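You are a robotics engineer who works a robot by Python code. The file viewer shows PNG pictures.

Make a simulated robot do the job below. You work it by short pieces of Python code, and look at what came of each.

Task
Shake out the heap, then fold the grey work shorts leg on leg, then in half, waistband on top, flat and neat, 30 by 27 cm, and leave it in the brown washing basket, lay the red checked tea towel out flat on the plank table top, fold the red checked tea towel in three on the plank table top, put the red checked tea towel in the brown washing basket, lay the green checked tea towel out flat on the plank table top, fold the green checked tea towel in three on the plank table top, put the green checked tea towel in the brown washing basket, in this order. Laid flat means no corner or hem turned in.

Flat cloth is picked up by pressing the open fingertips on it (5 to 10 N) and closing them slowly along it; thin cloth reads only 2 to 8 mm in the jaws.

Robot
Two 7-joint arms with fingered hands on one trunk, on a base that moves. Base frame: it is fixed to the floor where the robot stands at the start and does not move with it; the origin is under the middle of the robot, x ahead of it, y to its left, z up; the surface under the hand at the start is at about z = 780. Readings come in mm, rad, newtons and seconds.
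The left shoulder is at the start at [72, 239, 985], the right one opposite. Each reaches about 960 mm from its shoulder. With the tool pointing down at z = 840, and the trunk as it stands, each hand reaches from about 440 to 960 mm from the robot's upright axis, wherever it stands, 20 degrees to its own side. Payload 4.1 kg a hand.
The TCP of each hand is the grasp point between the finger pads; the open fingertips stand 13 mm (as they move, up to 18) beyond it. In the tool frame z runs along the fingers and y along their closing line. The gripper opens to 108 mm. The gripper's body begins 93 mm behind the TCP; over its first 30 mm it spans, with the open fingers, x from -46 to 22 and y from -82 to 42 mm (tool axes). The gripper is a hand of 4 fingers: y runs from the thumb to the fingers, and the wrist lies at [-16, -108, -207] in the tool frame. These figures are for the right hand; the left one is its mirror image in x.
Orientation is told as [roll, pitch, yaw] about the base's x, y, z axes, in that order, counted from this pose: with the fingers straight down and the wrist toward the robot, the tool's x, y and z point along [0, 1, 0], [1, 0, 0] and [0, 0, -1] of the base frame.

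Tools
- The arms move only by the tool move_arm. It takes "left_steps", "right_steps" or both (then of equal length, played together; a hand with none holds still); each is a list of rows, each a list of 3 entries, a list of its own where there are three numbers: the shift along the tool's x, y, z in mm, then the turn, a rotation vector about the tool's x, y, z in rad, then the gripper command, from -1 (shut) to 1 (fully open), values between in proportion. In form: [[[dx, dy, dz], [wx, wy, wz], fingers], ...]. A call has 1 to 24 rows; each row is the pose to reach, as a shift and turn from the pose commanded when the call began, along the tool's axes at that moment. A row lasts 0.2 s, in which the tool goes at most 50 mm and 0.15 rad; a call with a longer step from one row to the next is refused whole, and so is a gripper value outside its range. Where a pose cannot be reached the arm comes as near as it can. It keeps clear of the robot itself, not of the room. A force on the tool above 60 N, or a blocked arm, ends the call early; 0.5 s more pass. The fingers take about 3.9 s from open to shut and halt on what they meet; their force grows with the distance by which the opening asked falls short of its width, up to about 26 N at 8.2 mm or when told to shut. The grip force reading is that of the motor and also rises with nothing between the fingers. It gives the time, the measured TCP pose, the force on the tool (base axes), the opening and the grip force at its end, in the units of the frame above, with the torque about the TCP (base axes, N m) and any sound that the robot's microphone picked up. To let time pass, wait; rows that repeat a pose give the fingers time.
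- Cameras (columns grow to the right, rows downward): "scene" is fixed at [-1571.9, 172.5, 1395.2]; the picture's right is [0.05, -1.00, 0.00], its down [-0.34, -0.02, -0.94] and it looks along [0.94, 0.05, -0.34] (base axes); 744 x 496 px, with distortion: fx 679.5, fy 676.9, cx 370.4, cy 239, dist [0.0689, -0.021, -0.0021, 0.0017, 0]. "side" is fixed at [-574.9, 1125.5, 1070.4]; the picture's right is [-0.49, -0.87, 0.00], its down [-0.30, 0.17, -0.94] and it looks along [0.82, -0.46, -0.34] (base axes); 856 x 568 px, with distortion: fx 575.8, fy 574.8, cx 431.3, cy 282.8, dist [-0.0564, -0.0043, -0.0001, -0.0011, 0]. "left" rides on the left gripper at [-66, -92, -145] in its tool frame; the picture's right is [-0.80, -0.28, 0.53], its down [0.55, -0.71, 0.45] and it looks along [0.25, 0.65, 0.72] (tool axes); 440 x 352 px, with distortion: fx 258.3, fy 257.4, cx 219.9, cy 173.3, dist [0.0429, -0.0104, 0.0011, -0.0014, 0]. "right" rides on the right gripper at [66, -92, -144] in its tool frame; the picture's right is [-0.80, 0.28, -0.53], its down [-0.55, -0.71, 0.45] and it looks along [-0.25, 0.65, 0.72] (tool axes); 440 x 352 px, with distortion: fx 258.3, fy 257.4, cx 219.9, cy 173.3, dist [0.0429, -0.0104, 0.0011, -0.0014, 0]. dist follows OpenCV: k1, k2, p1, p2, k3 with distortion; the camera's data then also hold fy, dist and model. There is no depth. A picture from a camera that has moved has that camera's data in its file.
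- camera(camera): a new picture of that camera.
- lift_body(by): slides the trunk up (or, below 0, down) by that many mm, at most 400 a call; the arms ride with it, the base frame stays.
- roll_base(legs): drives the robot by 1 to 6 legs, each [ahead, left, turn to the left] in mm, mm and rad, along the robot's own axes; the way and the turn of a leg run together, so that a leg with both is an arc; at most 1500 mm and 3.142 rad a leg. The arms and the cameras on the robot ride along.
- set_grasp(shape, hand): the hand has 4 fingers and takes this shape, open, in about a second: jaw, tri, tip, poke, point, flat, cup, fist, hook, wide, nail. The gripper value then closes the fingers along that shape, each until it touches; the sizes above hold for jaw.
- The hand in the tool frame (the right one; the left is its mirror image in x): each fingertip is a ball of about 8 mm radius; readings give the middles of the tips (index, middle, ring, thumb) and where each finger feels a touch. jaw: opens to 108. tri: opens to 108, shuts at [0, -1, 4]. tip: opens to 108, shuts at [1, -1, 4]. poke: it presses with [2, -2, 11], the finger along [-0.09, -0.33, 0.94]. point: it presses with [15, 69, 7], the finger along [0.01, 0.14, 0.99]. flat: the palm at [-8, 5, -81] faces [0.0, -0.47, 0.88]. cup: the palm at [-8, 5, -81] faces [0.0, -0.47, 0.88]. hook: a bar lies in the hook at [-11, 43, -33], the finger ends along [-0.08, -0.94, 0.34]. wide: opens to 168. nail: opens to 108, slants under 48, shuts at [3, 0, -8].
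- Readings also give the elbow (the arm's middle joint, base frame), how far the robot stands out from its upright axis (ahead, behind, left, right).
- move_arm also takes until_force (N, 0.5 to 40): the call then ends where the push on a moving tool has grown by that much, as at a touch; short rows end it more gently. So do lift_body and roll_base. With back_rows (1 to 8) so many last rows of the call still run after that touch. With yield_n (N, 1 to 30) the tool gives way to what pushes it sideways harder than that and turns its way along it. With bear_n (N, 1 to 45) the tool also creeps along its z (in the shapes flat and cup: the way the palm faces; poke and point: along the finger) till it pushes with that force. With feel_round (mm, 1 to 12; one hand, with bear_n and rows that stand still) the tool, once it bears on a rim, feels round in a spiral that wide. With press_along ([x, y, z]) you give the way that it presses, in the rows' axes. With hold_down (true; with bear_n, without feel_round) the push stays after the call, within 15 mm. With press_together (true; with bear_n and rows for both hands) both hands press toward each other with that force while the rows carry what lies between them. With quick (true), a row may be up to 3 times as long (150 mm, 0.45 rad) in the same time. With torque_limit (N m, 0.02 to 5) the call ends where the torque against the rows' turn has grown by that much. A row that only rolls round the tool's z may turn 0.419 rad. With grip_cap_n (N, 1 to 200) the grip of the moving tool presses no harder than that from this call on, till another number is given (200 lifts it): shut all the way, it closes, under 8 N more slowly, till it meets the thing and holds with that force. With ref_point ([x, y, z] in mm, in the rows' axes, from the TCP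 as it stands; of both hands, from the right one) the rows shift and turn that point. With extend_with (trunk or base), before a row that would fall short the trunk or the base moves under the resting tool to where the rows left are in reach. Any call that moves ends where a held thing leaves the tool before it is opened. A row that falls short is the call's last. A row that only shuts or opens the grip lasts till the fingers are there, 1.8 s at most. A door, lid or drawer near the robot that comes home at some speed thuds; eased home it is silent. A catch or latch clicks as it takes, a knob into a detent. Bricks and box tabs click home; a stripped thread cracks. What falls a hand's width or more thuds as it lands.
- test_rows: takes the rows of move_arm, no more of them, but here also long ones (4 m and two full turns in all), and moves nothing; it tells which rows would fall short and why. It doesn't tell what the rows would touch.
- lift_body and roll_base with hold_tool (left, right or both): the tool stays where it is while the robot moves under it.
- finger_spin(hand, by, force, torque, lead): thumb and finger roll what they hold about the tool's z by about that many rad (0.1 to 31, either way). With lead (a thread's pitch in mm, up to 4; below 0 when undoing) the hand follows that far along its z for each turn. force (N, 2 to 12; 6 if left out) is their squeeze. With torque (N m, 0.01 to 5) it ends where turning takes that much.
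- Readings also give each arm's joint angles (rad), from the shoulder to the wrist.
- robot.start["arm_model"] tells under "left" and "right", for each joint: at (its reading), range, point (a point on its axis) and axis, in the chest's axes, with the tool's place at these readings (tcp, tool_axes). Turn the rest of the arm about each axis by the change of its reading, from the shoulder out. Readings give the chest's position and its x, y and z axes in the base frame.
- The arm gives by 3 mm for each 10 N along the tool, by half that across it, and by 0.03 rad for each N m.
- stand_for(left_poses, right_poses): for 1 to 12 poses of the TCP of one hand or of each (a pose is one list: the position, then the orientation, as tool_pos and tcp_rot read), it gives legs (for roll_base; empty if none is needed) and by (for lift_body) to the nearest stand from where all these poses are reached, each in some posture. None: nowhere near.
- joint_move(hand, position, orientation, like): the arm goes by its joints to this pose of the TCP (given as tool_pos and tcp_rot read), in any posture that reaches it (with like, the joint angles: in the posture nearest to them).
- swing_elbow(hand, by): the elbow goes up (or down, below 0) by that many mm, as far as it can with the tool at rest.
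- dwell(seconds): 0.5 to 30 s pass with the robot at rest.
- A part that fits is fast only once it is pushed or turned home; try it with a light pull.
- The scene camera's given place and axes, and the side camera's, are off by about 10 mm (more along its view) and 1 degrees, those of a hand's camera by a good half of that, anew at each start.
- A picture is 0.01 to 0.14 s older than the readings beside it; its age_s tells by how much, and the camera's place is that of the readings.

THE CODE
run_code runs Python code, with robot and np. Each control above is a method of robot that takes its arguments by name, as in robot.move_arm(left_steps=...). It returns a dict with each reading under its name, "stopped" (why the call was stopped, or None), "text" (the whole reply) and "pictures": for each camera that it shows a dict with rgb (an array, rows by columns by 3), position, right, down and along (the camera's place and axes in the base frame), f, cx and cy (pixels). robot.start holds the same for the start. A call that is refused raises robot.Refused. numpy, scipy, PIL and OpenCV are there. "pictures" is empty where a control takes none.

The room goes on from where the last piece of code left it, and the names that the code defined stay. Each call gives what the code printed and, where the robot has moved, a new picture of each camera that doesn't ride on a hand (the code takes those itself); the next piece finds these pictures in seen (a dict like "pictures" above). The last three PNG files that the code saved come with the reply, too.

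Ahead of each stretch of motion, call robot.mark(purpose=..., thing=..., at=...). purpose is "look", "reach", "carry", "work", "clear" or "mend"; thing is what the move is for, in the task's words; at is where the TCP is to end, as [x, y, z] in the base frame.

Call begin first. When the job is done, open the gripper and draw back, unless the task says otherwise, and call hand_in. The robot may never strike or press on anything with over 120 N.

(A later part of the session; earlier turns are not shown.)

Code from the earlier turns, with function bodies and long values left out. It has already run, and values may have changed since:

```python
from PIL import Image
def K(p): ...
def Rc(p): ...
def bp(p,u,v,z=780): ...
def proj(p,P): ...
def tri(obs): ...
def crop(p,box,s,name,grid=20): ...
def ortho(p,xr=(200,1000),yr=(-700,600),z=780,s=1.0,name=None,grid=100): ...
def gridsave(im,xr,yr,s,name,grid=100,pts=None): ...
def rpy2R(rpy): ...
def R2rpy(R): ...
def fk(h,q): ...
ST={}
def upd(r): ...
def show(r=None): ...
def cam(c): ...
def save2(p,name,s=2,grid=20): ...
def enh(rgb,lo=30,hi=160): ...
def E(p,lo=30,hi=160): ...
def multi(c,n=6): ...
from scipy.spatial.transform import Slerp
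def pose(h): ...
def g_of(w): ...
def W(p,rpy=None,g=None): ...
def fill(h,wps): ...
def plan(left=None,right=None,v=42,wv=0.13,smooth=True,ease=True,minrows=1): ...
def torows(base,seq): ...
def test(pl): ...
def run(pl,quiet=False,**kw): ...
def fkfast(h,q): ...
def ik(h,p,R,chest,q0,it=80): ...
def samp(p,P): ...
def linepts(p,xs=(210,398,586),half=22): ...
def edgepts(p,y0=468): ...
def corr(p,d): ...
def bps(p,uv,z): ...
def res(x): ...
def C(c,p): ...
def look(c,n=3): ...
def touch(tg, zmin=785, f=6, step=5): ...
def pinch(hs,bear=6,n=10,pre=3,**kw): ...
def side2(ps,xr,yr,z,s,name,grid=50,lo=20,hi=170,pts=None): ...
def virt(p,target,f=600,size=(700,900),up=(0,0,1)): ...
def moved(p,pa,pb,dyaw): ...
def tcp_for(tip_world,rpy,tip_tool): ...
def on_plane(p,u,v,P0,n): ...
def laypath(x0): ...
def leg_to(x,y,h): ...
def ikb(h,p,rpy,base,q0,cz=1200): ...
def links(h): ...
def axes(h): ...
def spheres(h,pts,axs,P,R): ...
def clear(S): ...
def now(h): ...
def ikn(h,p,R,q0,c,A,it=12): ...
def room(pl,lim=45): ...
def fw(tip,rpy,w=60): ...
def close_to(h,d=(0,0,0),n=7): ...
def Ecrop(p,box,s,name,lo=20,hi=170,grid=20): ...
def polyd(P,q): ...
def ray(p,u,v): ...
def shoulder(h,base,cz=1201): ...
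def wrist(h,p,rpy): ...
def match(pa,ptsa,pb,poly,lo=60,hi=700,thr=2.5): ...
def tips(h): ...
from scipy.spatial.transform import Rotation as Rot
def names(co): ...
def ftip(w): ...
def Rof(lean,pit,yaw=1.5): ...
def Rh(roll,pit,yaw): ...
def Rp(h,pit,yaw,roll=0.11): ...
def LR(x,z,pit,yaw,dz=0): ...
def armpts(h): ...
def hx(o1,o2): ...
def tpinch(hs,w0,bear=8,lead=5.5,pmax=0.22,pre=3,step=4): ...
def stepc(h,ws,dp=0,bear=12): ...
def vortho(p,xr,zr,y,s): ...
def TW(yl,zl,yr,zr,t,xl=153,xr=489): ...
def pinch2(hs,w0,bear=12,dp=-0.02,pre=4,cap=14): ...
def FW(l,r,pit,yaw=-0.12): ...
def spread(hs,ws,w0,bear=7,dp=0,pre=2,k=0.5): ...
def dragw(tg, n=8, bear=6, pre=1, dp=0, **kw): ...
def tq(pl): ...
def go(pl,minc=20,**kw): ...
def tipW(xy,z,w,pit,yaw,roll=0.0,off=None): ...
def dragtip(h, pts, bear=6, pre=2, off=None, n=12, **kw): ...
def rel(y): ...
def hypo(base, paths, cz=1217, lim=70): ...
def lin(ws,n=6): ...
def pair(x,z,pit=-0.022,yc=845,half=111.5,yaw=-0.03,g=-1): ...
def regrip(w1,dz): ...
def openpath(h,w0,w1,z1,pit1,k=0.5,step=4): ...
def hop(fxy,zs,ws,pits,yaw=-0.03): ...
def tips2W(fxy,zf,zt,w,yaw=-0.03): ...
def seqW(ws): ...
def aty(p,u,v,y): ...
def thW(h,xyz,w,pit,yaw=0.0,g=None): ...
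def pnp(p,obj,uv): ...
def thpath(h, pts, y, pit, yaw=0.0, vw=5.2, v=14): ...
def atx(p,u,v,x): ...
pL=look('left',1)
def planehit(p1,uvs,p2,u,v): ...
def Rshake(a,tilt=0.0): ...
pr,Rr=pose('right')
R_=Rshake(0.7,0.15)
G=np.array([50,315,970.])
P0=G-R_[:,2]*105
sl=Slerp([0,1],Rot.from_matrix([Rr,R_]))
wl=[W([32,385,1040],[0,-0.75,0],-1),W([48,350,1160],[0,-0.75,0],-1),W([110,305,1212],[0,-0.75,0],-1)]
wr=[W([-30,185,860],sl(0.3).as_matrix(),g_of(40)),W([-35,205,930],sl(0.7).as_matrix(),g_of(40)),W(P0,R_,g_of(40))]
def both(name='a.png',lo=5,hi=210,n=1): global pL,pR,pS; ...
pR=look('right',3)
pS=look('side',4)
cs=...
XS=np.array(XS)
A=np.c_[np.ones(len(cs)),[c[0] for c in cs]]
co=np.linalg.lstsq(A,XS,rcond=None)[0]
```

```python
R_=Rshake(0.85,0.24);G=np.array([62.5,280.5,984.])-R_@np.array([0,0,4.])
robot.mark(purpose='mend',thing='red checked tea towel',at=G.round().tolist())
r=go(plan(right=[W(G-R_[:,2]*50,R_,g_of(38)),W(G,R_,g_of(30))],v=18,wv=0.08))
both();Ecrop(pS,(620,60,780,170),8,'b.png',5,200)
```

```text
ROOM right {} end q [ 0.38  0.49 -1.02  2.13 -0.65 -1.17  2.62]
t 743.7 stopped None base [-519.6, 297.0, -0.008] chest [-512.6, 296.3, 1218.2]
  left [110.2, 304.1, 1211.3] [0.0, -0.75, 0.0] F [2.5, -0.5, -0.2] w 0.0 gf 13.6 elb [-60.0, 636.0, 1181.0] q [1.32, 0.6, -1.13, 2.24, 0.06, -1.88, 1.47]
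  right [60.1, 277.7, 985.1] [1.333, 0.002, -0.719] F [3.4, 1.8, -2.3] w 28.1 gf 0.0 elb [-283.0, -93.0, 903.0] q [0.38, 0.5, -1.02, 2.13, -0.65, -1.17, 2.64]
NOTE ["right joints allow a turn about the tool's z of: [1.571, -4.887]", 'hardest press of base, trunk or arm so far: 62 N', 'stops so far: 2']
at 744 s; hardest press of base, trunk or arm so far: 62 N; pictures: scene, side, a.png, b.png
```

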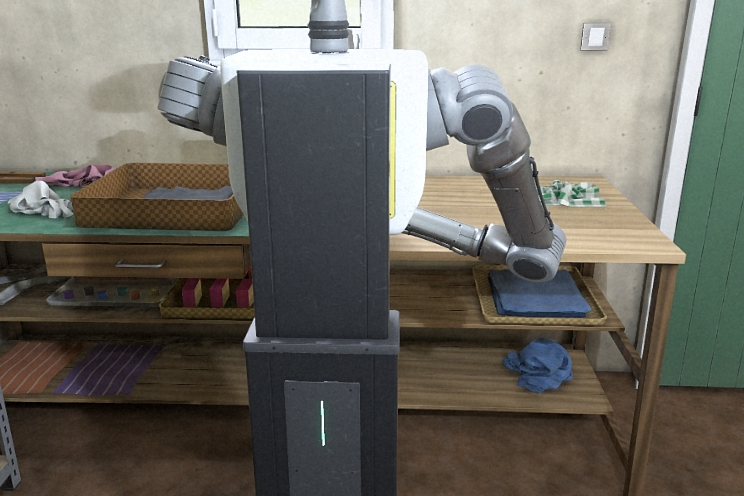

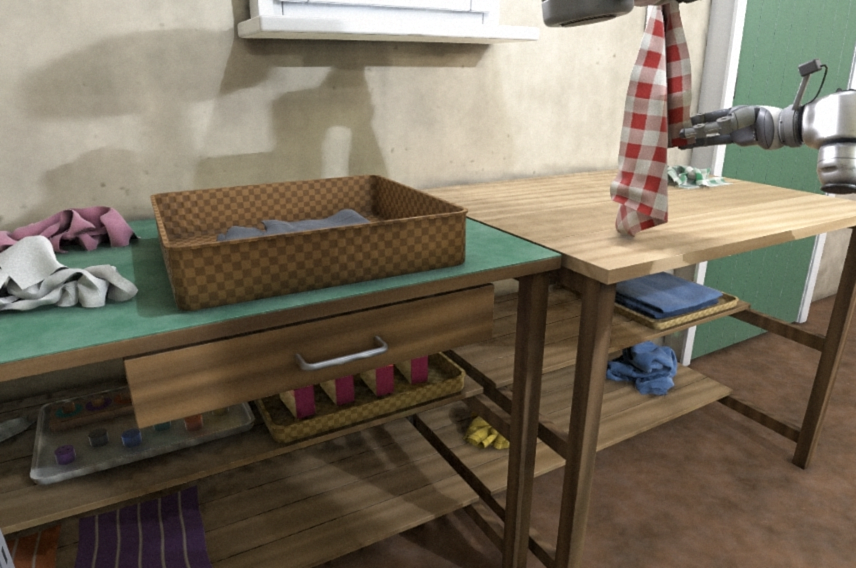

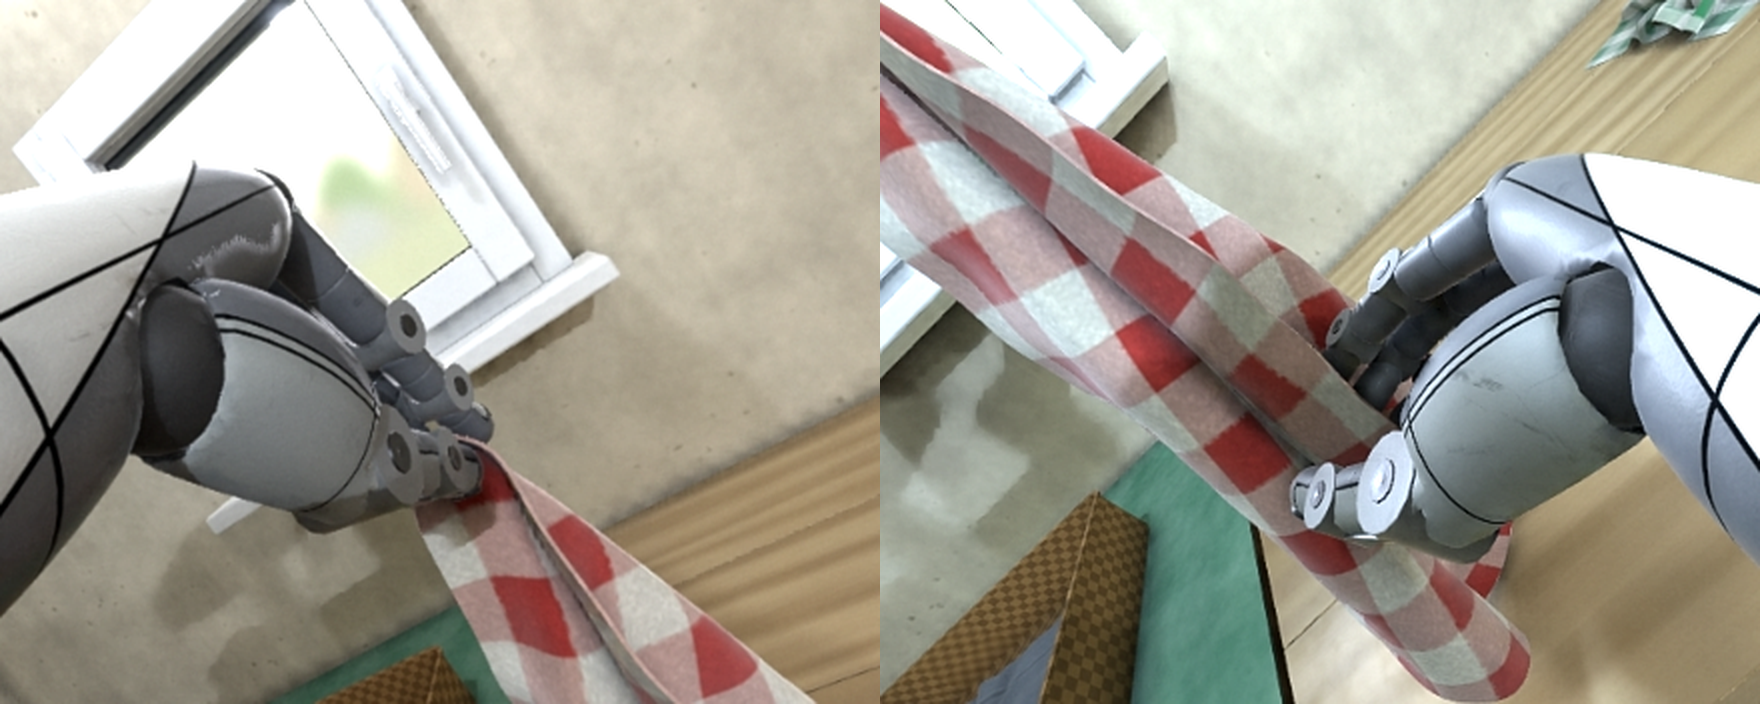

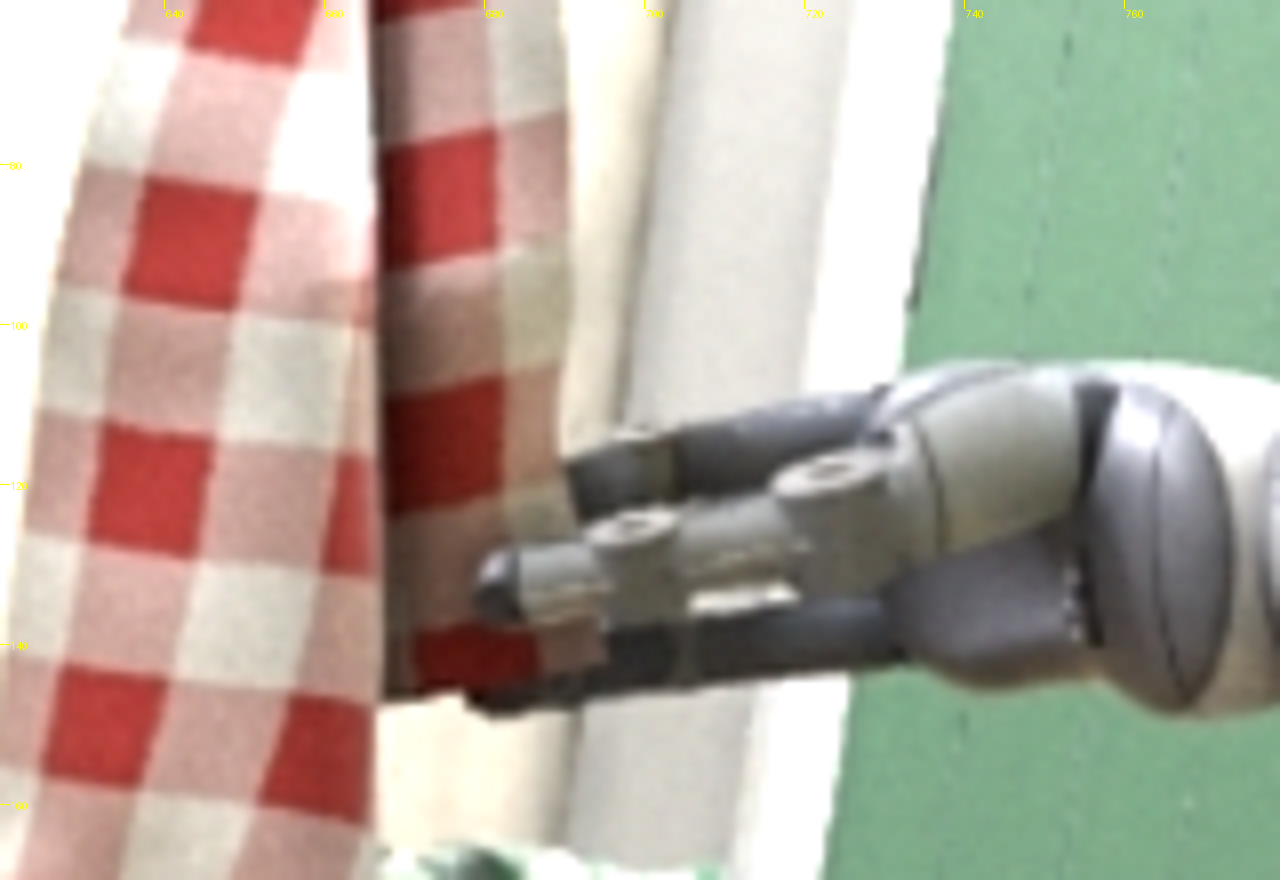

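```python
p,R_=pose('right');p=p+R_[:,2]*2
seq=[(p,R_,g_of(w)) for w in (24,18,12,6,0,0,0)]
r=run({'right':seq},quiet=True,grip_cap_n=14);print(ST['right_grip_width'],ST['right_grip_force'])
pl_,Rl=pose('left');pr,Rr=pose('right');Rt=Rh(0,-0.7,0)
d0=pr-pl_;print(np.linalg.norm(d0));d0/=np.linalg.norm(d0);d1=np.array([0,-1,0.])
sl=Slerp([0,1],Rot.from_matrix([Rr,Rt]));wl=[];wr=[]
for f in (0.2,0.4,0.6,0.8,1.0):
    om=np.arccos(d0@d1);d=(np.sin((1-f)*om)*d0+np.sin(f*om)*d1)/np.sin(om)
    L=pl_+(np.array([235,400,1190.])-pl_)*f
    wl.append(W(L,[0,-0.75+0.05*f,0],-1));wr.append(W(L+d*(216 if f<1 else 222),sl(f).as_matrix(),-1))
robot.mark(purpose='mend',thing='red checked tea towel',at=[235,178,1190])
r=go(plan(left=wl,right=wr,v=22,wv=0.11))
both();Ecrop(pS,(500,0,760,280),4,'b.png',5,220)
```

```text
NOTE ["right joints allow a turn about the tool's z of: [1.571, -4.887]", 'hardest press of base, trunk or arm so far: 62 N', 'stops so far: 2']
4.0 14.2
233.1388427525537
ROOM left {} end q [ 1.21  0.82 -1.06  1.97  0.14 -1.39  1.4 ]
ROOM right {} end q [ 1.26  0.88 -1.13  1.99  0.17 -1.36  1.47]
t 751.5 stopped None base [-519.6, 297.0, -0.008] chest [-511.2, 296.6, 1218.7]
  left [234.5, 400.3, 1189.8] [0.007, -0.7, -0.002] F [1.3, -1.7, 2.0] w 0.0 gf 14.2 elb [-96.0, 720.0, 1178.0] q [1.21, 0.81, -1.05, 1.99, 0.14, -1.41, 1.39]
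  right [233.7, 178.3, 1189.3] [0.005, -0.705, -0.007] F [0.8, 1.1, -2.8] w 2.7 gf 14.2 elb [-105.0, -146.0, 1201.0] q [1.25, 0.89, -1.13, 2.01, 0.16, -1.37, 1.48]
NOTE ["left joints allow a turn about the tool's z of: [1.396, -0.873]", "right joints allow a turn about the tool's z of: [0.873, -1.222]", 'hardest press of base, trunk or arm so far: 62 N', 'stops so far: 2']
at 752 s; hardest press of base, trunk or arm so far: 62 N; pictures: scene, side, a.png, b.png
```

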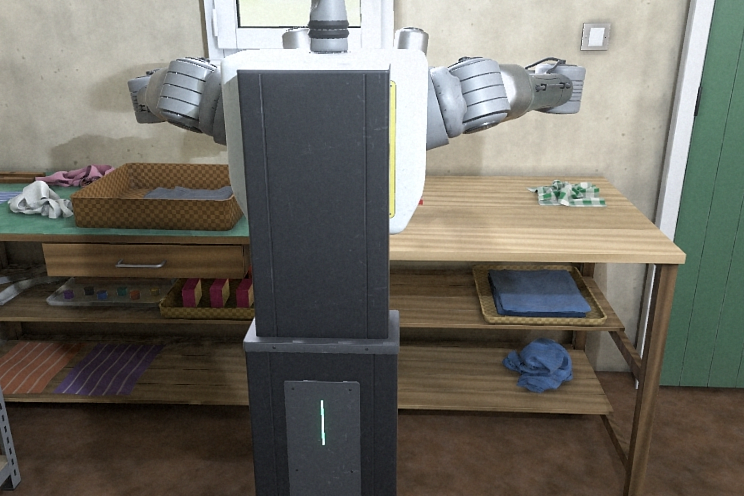

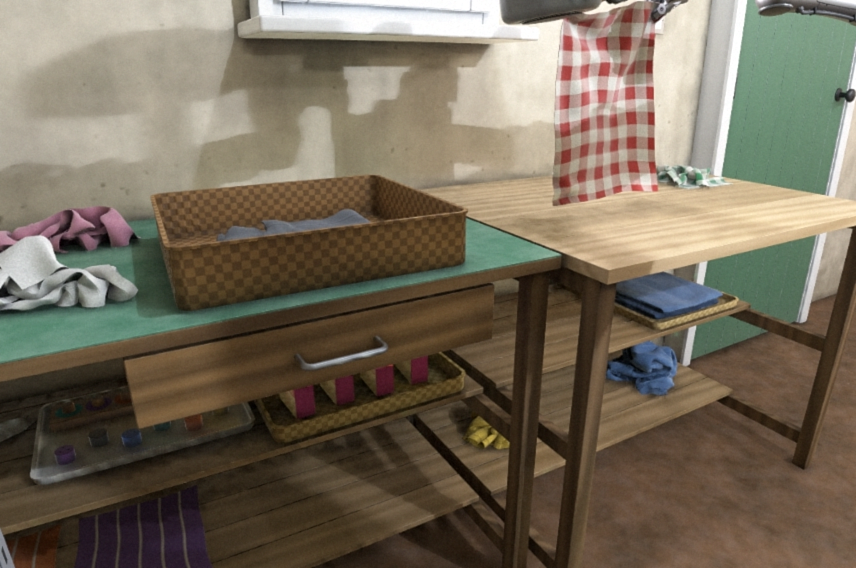

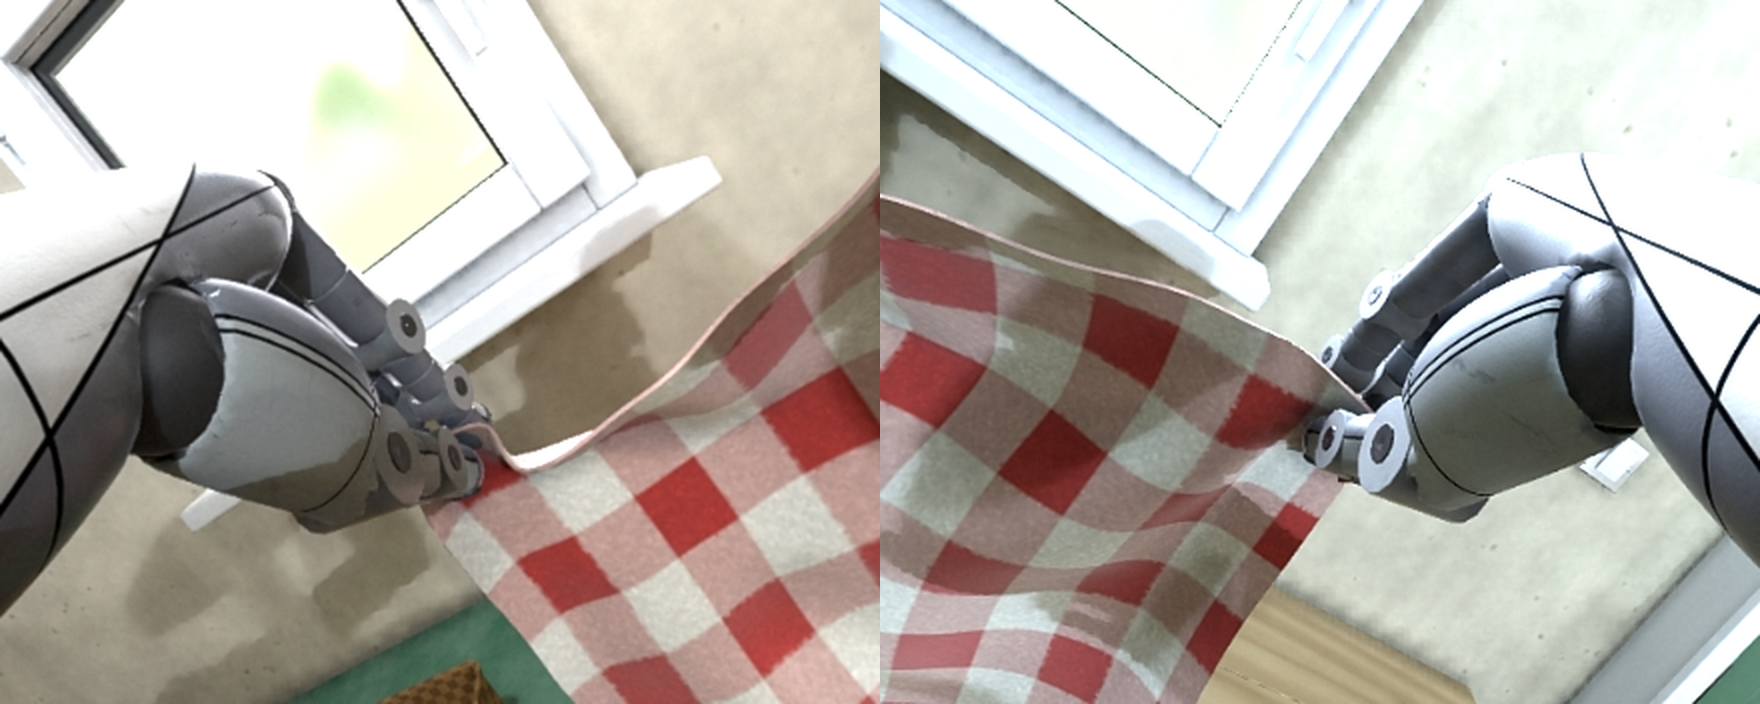

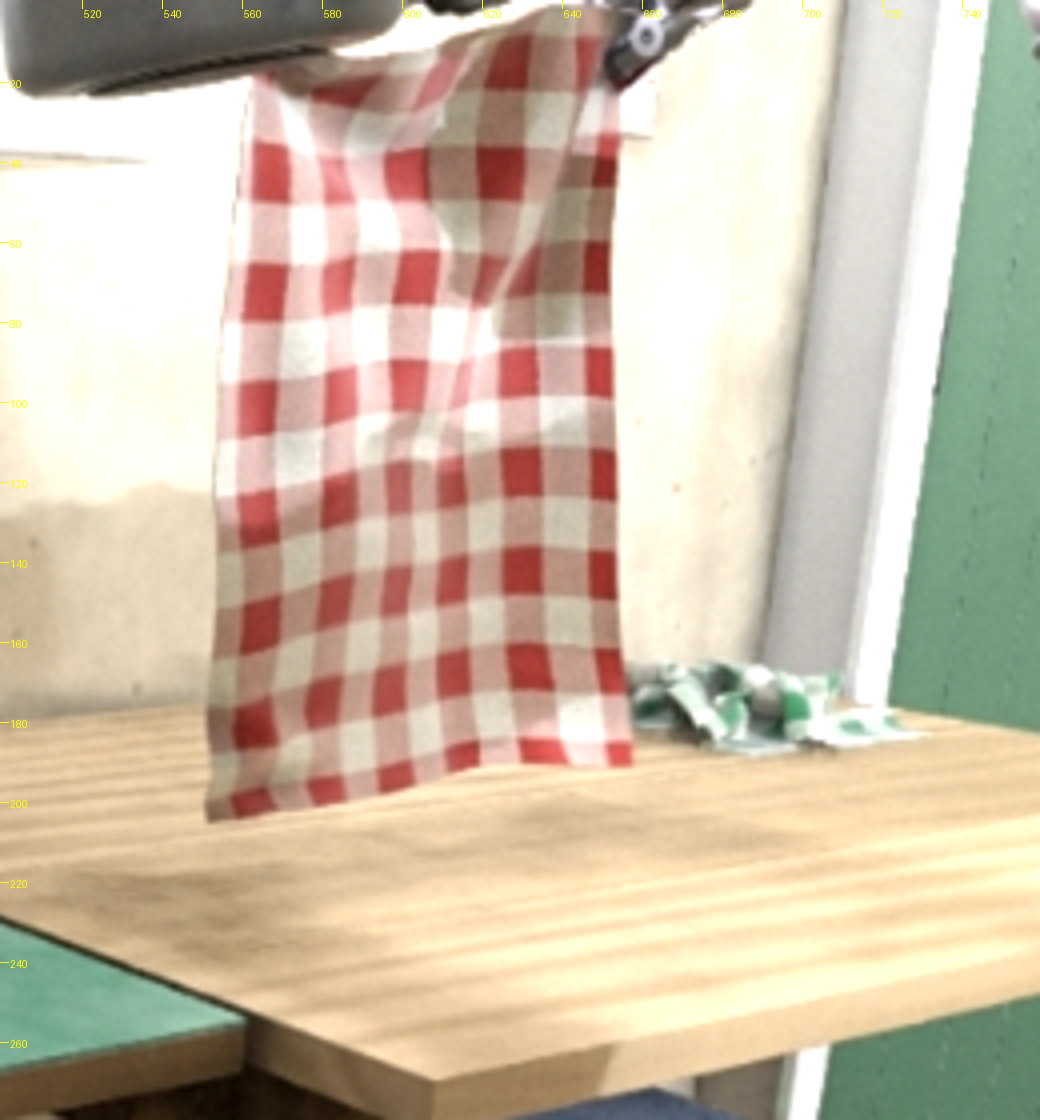

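```python
pS=look('side',4)
print(proj(pS,[tips('right')[3],tips('left')[3]]),tips('right')[3],tips('left')[3])
for u,v,y in [(551.3,205,425),(553,124,425),(558,50,425),(657.7,190.7,152),(653,111,152),(654,33,152)]:
    print(aty(pS,u+4.5,v+2,y),atx(pS,u+4.5,v+2,245))
Ecrop(pS,(540,0,680,210),6,'b.png',5,220)
```

```text
[[658.15269188  14.81975509]
 [570.90149362   7.99118065]] [ 230.81823216  181.23020771 1184.2236532 ] [ 230.68938856  399.93353007 1181.74984843]
[207. 425. 845.] [245.0, 391.0, 834.0]
[218. 425. 988.] [245.0, 401.0, 985.0]
[ 217.  425. 1110.] [245.0, 400.0, 1111.0]
[196. 152. 848.] [245.0, 90.0, 834.0]
[ 231.  152. 1003.] [245.0, 136.0, 1002.0]
[ 250.  152. 1151.] [245.0, 158.0, 1150.0]
at 754 s; hardest press of base, trunk or arm so far: 62 N; pictures: b.png
```

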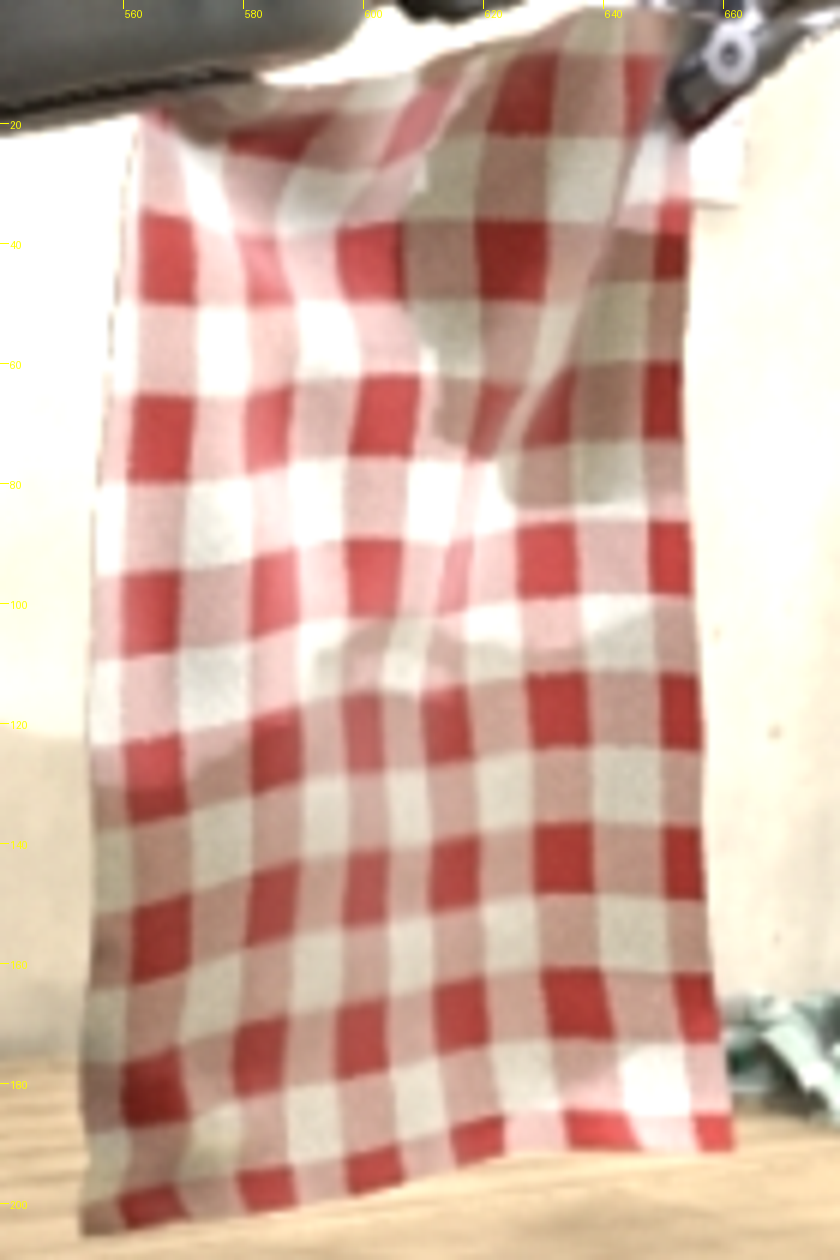

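```python
def zp(x,H,pit=-0.65,dz=8,dx=0,yl=405,yr=172,g=-1):
    return W([x-dx/2,yl,782+H+dz/2],[0,pit,0],g),W([x+dx/2,yr,782+H-dz/2],[0,pit,0],g)
def gop(ws,**kw):
    pk={k:kw.pop(k) for k in ('v','wv','ease','minrows') if k in kw}
    return go(plan(left=[w[0] for w in ws],right=[w[1] for w in ws],**pk),**kw)
robot.mark(purpose='mend',thing='red checked tea towel',at=[62,405,1024])
r=gop([zp(210,368),zp(165,338),zp(100,278),zp(60,240)],v=16)
both();Ecrop(pS,(540,60,780,290),5,'b.png',5,240)
```

```text
ROOM left {} end q [ 0.85  0.81 -1.29  2.38 -0.29 -1.69  1.55]
ROOM right {} end q [ 0.9   0.88 -1.37  2.39 -0.29 -1.66  1.63]
t 757.9 stopped None base [-519.6, 297.0, -0.008] chest [-512.6, 296.6, 1219.6]
  left [59.7, 404.6, 1026.7] [0.002, -0.647, -0.002] F [4.1, -1.4, 2.3] w 0.0 gf 14.0 elb [-160.0, 750.0, 1062.0] q [0.86, 0.8, -1.3, 2.39, -0.28, -1.7, 1.54]
  right [59.7, 170.4, 1019.2] [-0.005, -0.644, 0.007] F [0.8, -1.1, -0.6] w 2.7 gf 13.7 elb [-165.0, -180.0, 1088.0] q [0.89, 0.89, -1.37, 2.4, -0.28, -1.66, 1.63]
NOTE ["left joints allow a turn about the tool's z of: [2.094, -0.873]", "right joints allow a turn about the tool's z of: [0.873, -2.094]", 'hardest press of base, trunk or arm so far: 62 N', 'stops so far: 2']
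at 758 s; hardest press of base, trunk or arm so far: 62 N; pictures: scene, side, a.png, b.png
```

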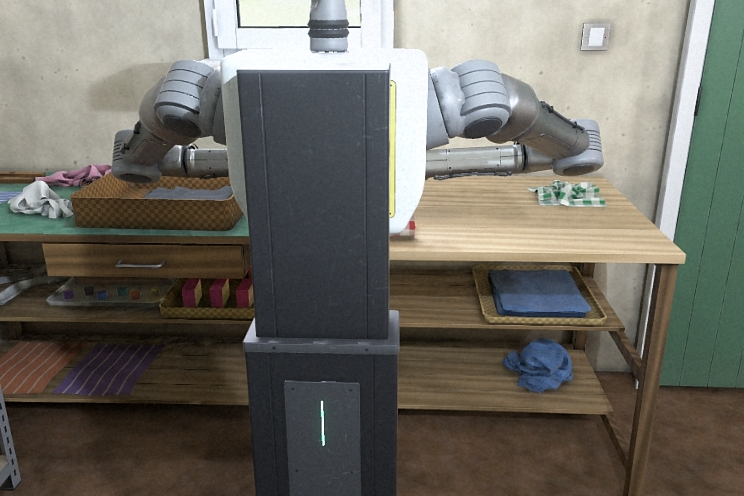

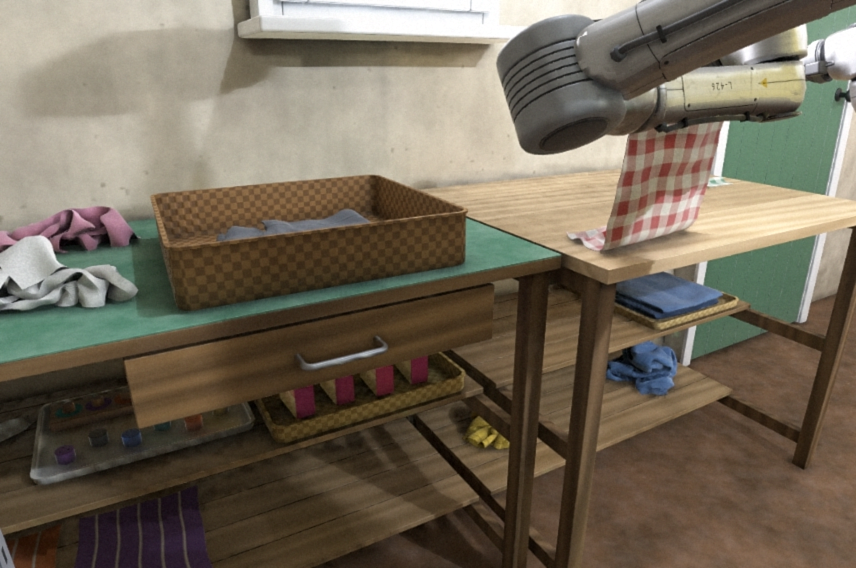

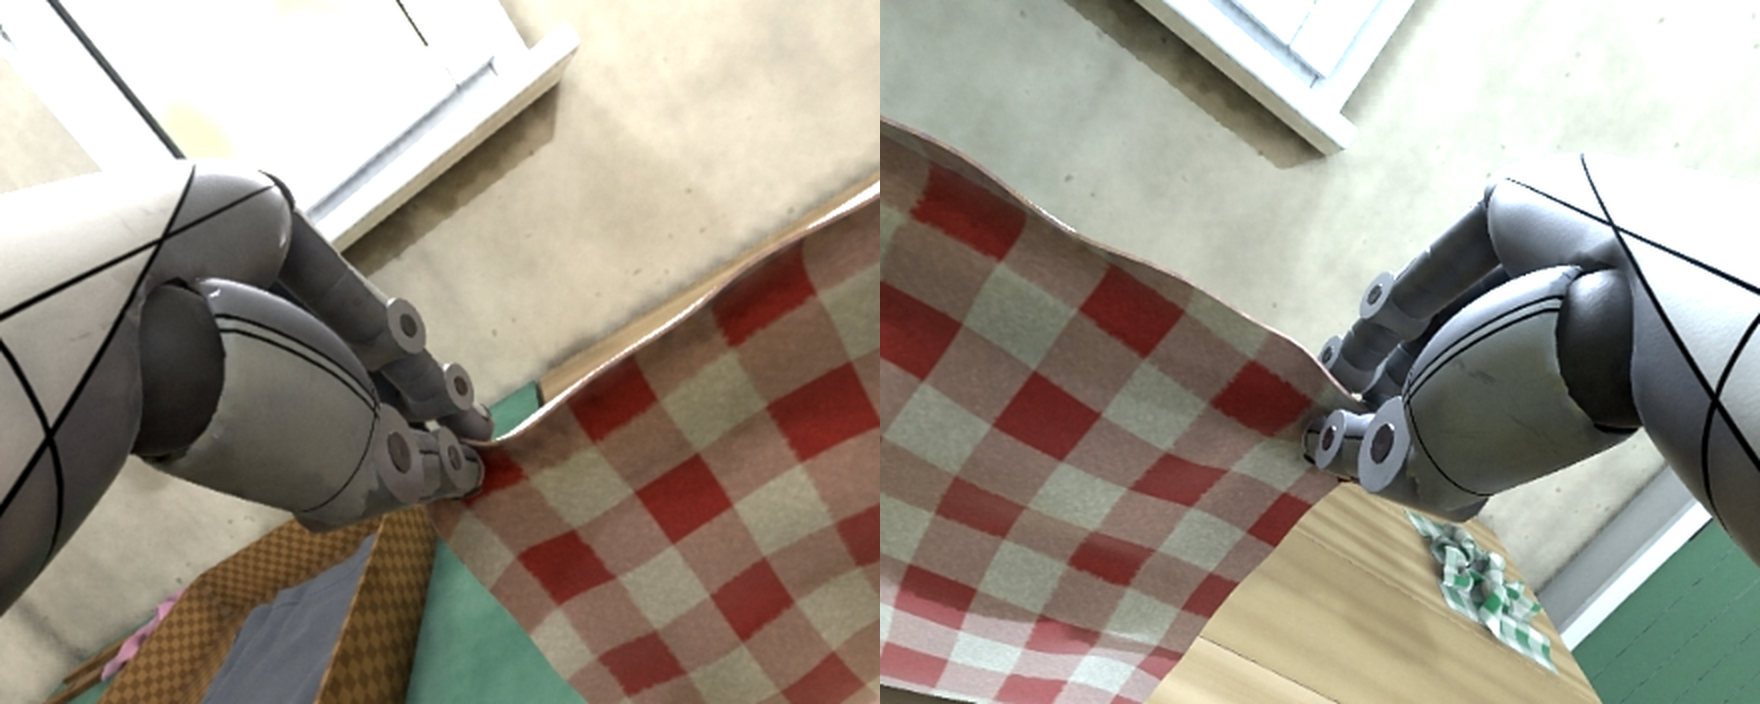

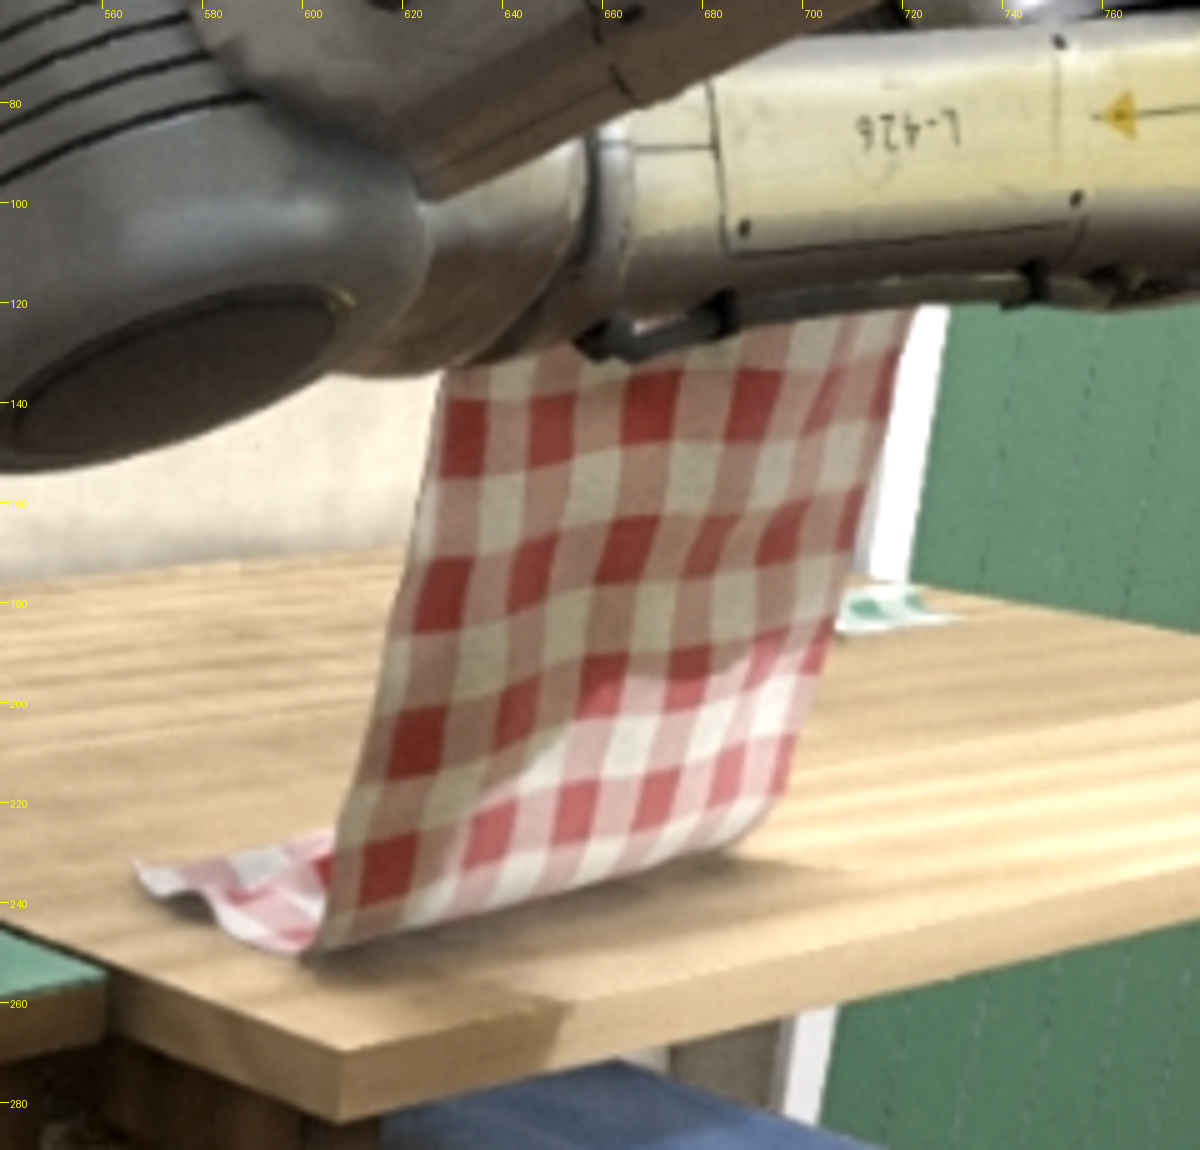

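```python
def sy(u,v,y): return aty(pS,u+4.3,v+2.4,y).tolist()
for u,v in [(566.5,231.5),(570,237.5),(578,238),(585,245),(597,250),(603,246),(605,241),(607,228),(611,214),(614,201),(617,186),(620,171),(625,155),(627,140)]: print((u,v),sy(u,v,423))
for u,v in [(688,229),(694,221),(697,217),(699,206),(704,193),(708,181)]: print((u,v),sy(u,v,150))
pC=look('scene',3);Ecrop(pC,(380,200,460,260),12,'a.png',5,240);Ecrop(pS,(555,190,715,270),9,'b.png',5,250)
```

```text
(566.5, 231.5) [165.0, 423.0, 804.0]
(570, 237.5) [155.0, 423.0, 795.0]
(578, 238) [135.0, 423.0, 799.0]
(585, 245) [117.0, 423.0, 791.0]
(597, 250) [89.0, 423.0, 790.0]
(603, 246) [76.0, 423.0, 800.0]
(605, 241) [73.0, 423.0, 810.0]
(607, 228) [72.0, 423.0, 832.0]
(611, 214) [66.0, 423.0, 857.0]
(614, 201) [63.0, 423.0, 879.0]
(617, 186) [60.0, 423.0, 903.0]
(620, 171) [57.0, 423.0, 927.0]
(625, 155) [51.0, 423.0, 953.0]
(627, 140) [50.0, 423.0, 976.0]
(688, 229) [115.0, 150.0, 786.0]
(694, 221) [104.0, 150.0, 804.0]
(697, 217) [99.0, 150.0, 813.0]
(699, 206) [98.0, 150.0, 835.0]
(704, 193) [92.0, 150.0, 861.0]
(708, 181) [87.0, 150.0, 885.0]
at 758 s; hardest press of base, trunk or arm so far: 62 N; pictures: a.png, b.png
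```

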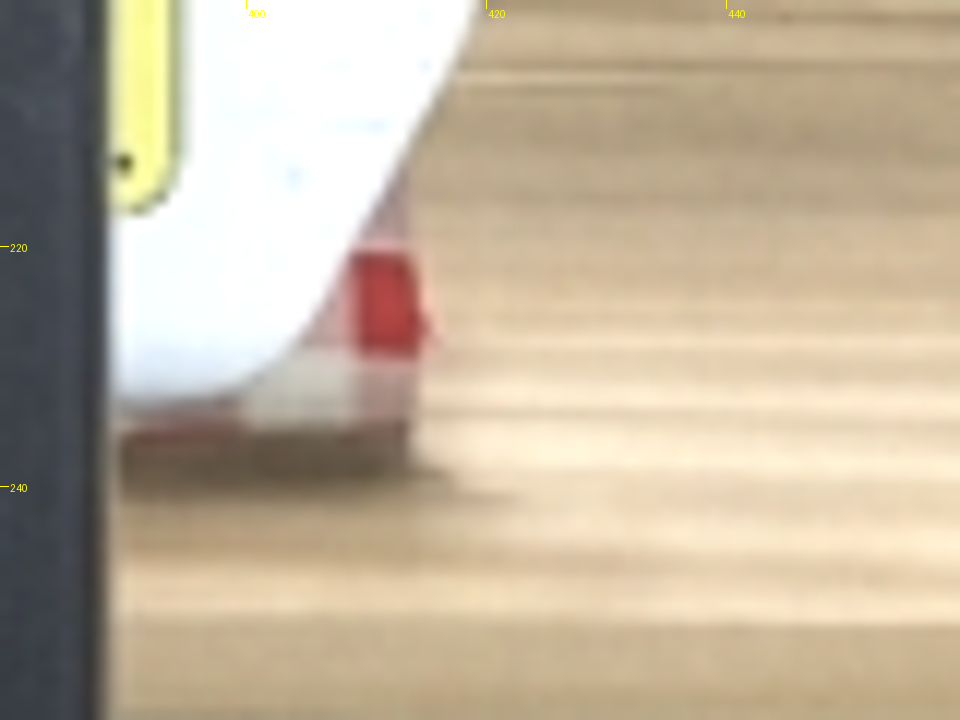

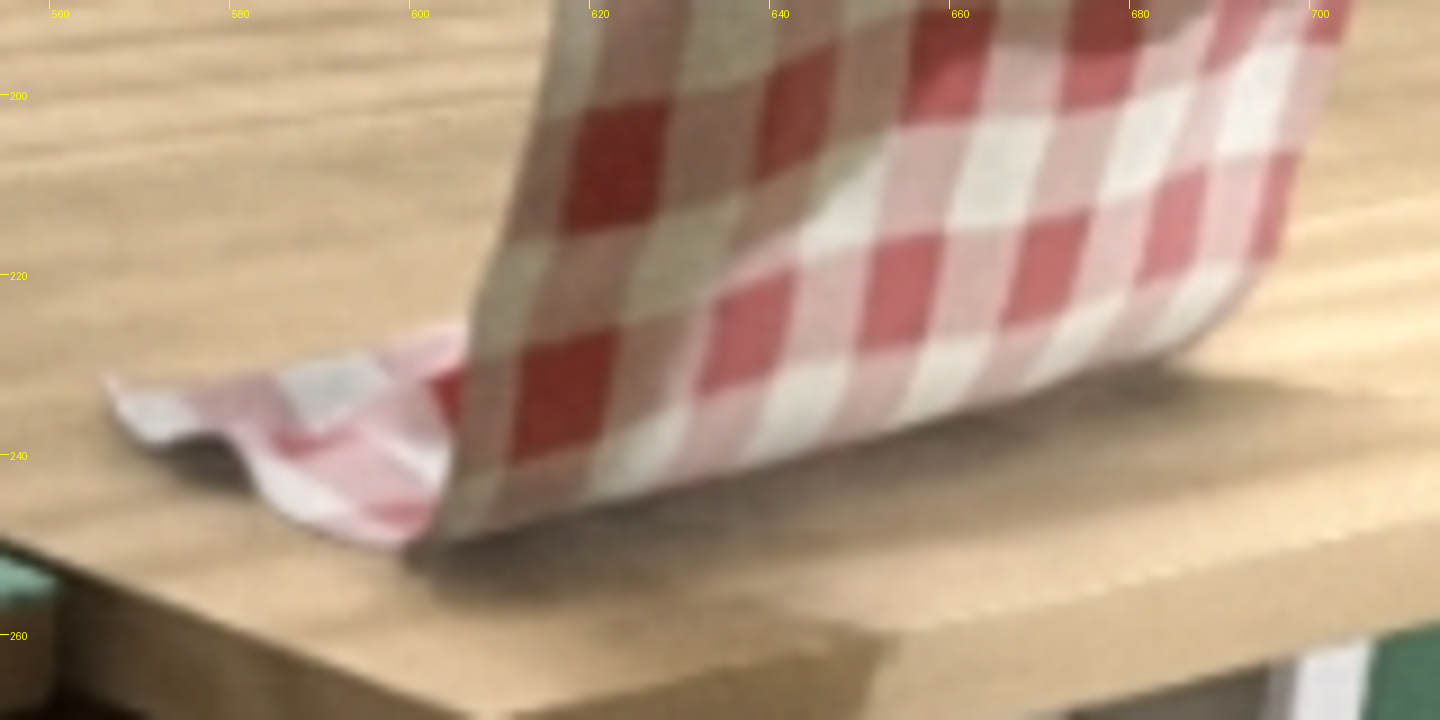

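```python
robot.mark(purpose='work',thing='red checked tea towel',at=[138,405,951])
upd(robot.roll_base(legs=[[-42,0,0]]));show()
pS=look('side',3);Ecrop(pS,(555,190,735,280),8,'a.png',5,250)
for u,v in [(688,229)]: pass
r=gop([zp(58,238,-0.6),zp(100,214,-0.55),zp(138,168,-0.5)],v=16)
pS=look('side',3);Ecrop(pS,(555,170,735,280),8,'b.png',5,250)
```

```text
t 759.9 stopped None base [-560.3, 295.9, -0.004] chest [-555.4, 296.6, 1219.6]
  left [16.9, 404.3, 1026.9] [0.003, -0.647, -0.004] F [2.6, -0.9, 1.6] w 0.0 gf 14.2 elb [-202.0, 750.0, 1062.0] q [0.86, 0.8, -1.29, 2.39, -0.28, -1.7, 1.54]
  right [16.4, 169.5, 1018.8] [-0.005, -0.648, 0.004] F [1.0, 2.8, 0.2] w 2.7 gf 13.7 elb [-209.0, -181.0, 1087.0] q [0.89, 0.89, -1.37, 2.4, -0.28, -1.66, 1.63]
ROOM left {} end q [ 0.9   0.77 -1.24  1.96 -0.07 -1.32  1.56]
ROOM right {} end q [ 0.95  0.82 -1.33  1.96 -0.07 -1.29  1.64]
t 763.4 stopped None base [-560.1, 295.9, -0.004] chest [-554.2, 296.7, 1219.2]
  left [138.2, 405.1, 954.4] [0.005, -0.497, 0.002] F [0.7, 0.0, 1.4] w 0.0 gf 13.9 elb [-185.0, 733.0, 1068.0] q [0.91, 0.76, -1.24, 1.97, -0.07, -1.35, 1.55]
  right [137.5, 172.2, 946.2] [0.0, -0.497, -0.002] F [-0.2, 2.2, -0.6] w 2.9 gf 14.4 elb [-187.0, -157.0, 1089.0] q [0.94, 0.83, -1.32, 1.98, -0.07, -1.3, 1.64]
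NOTE ["left joints allow a turn about the tool's z of: [6.283, -1.047]", "right joints allow a turn about the tool's z of: [1.047, -6.283]", 'hardest press of base, trunk or arm so far: 62 N', 'stops so far: 2']
at 764 s; hardest press of base, trunk or arm so far: 62 N; pictures: scene, side, a.png, b.png
```

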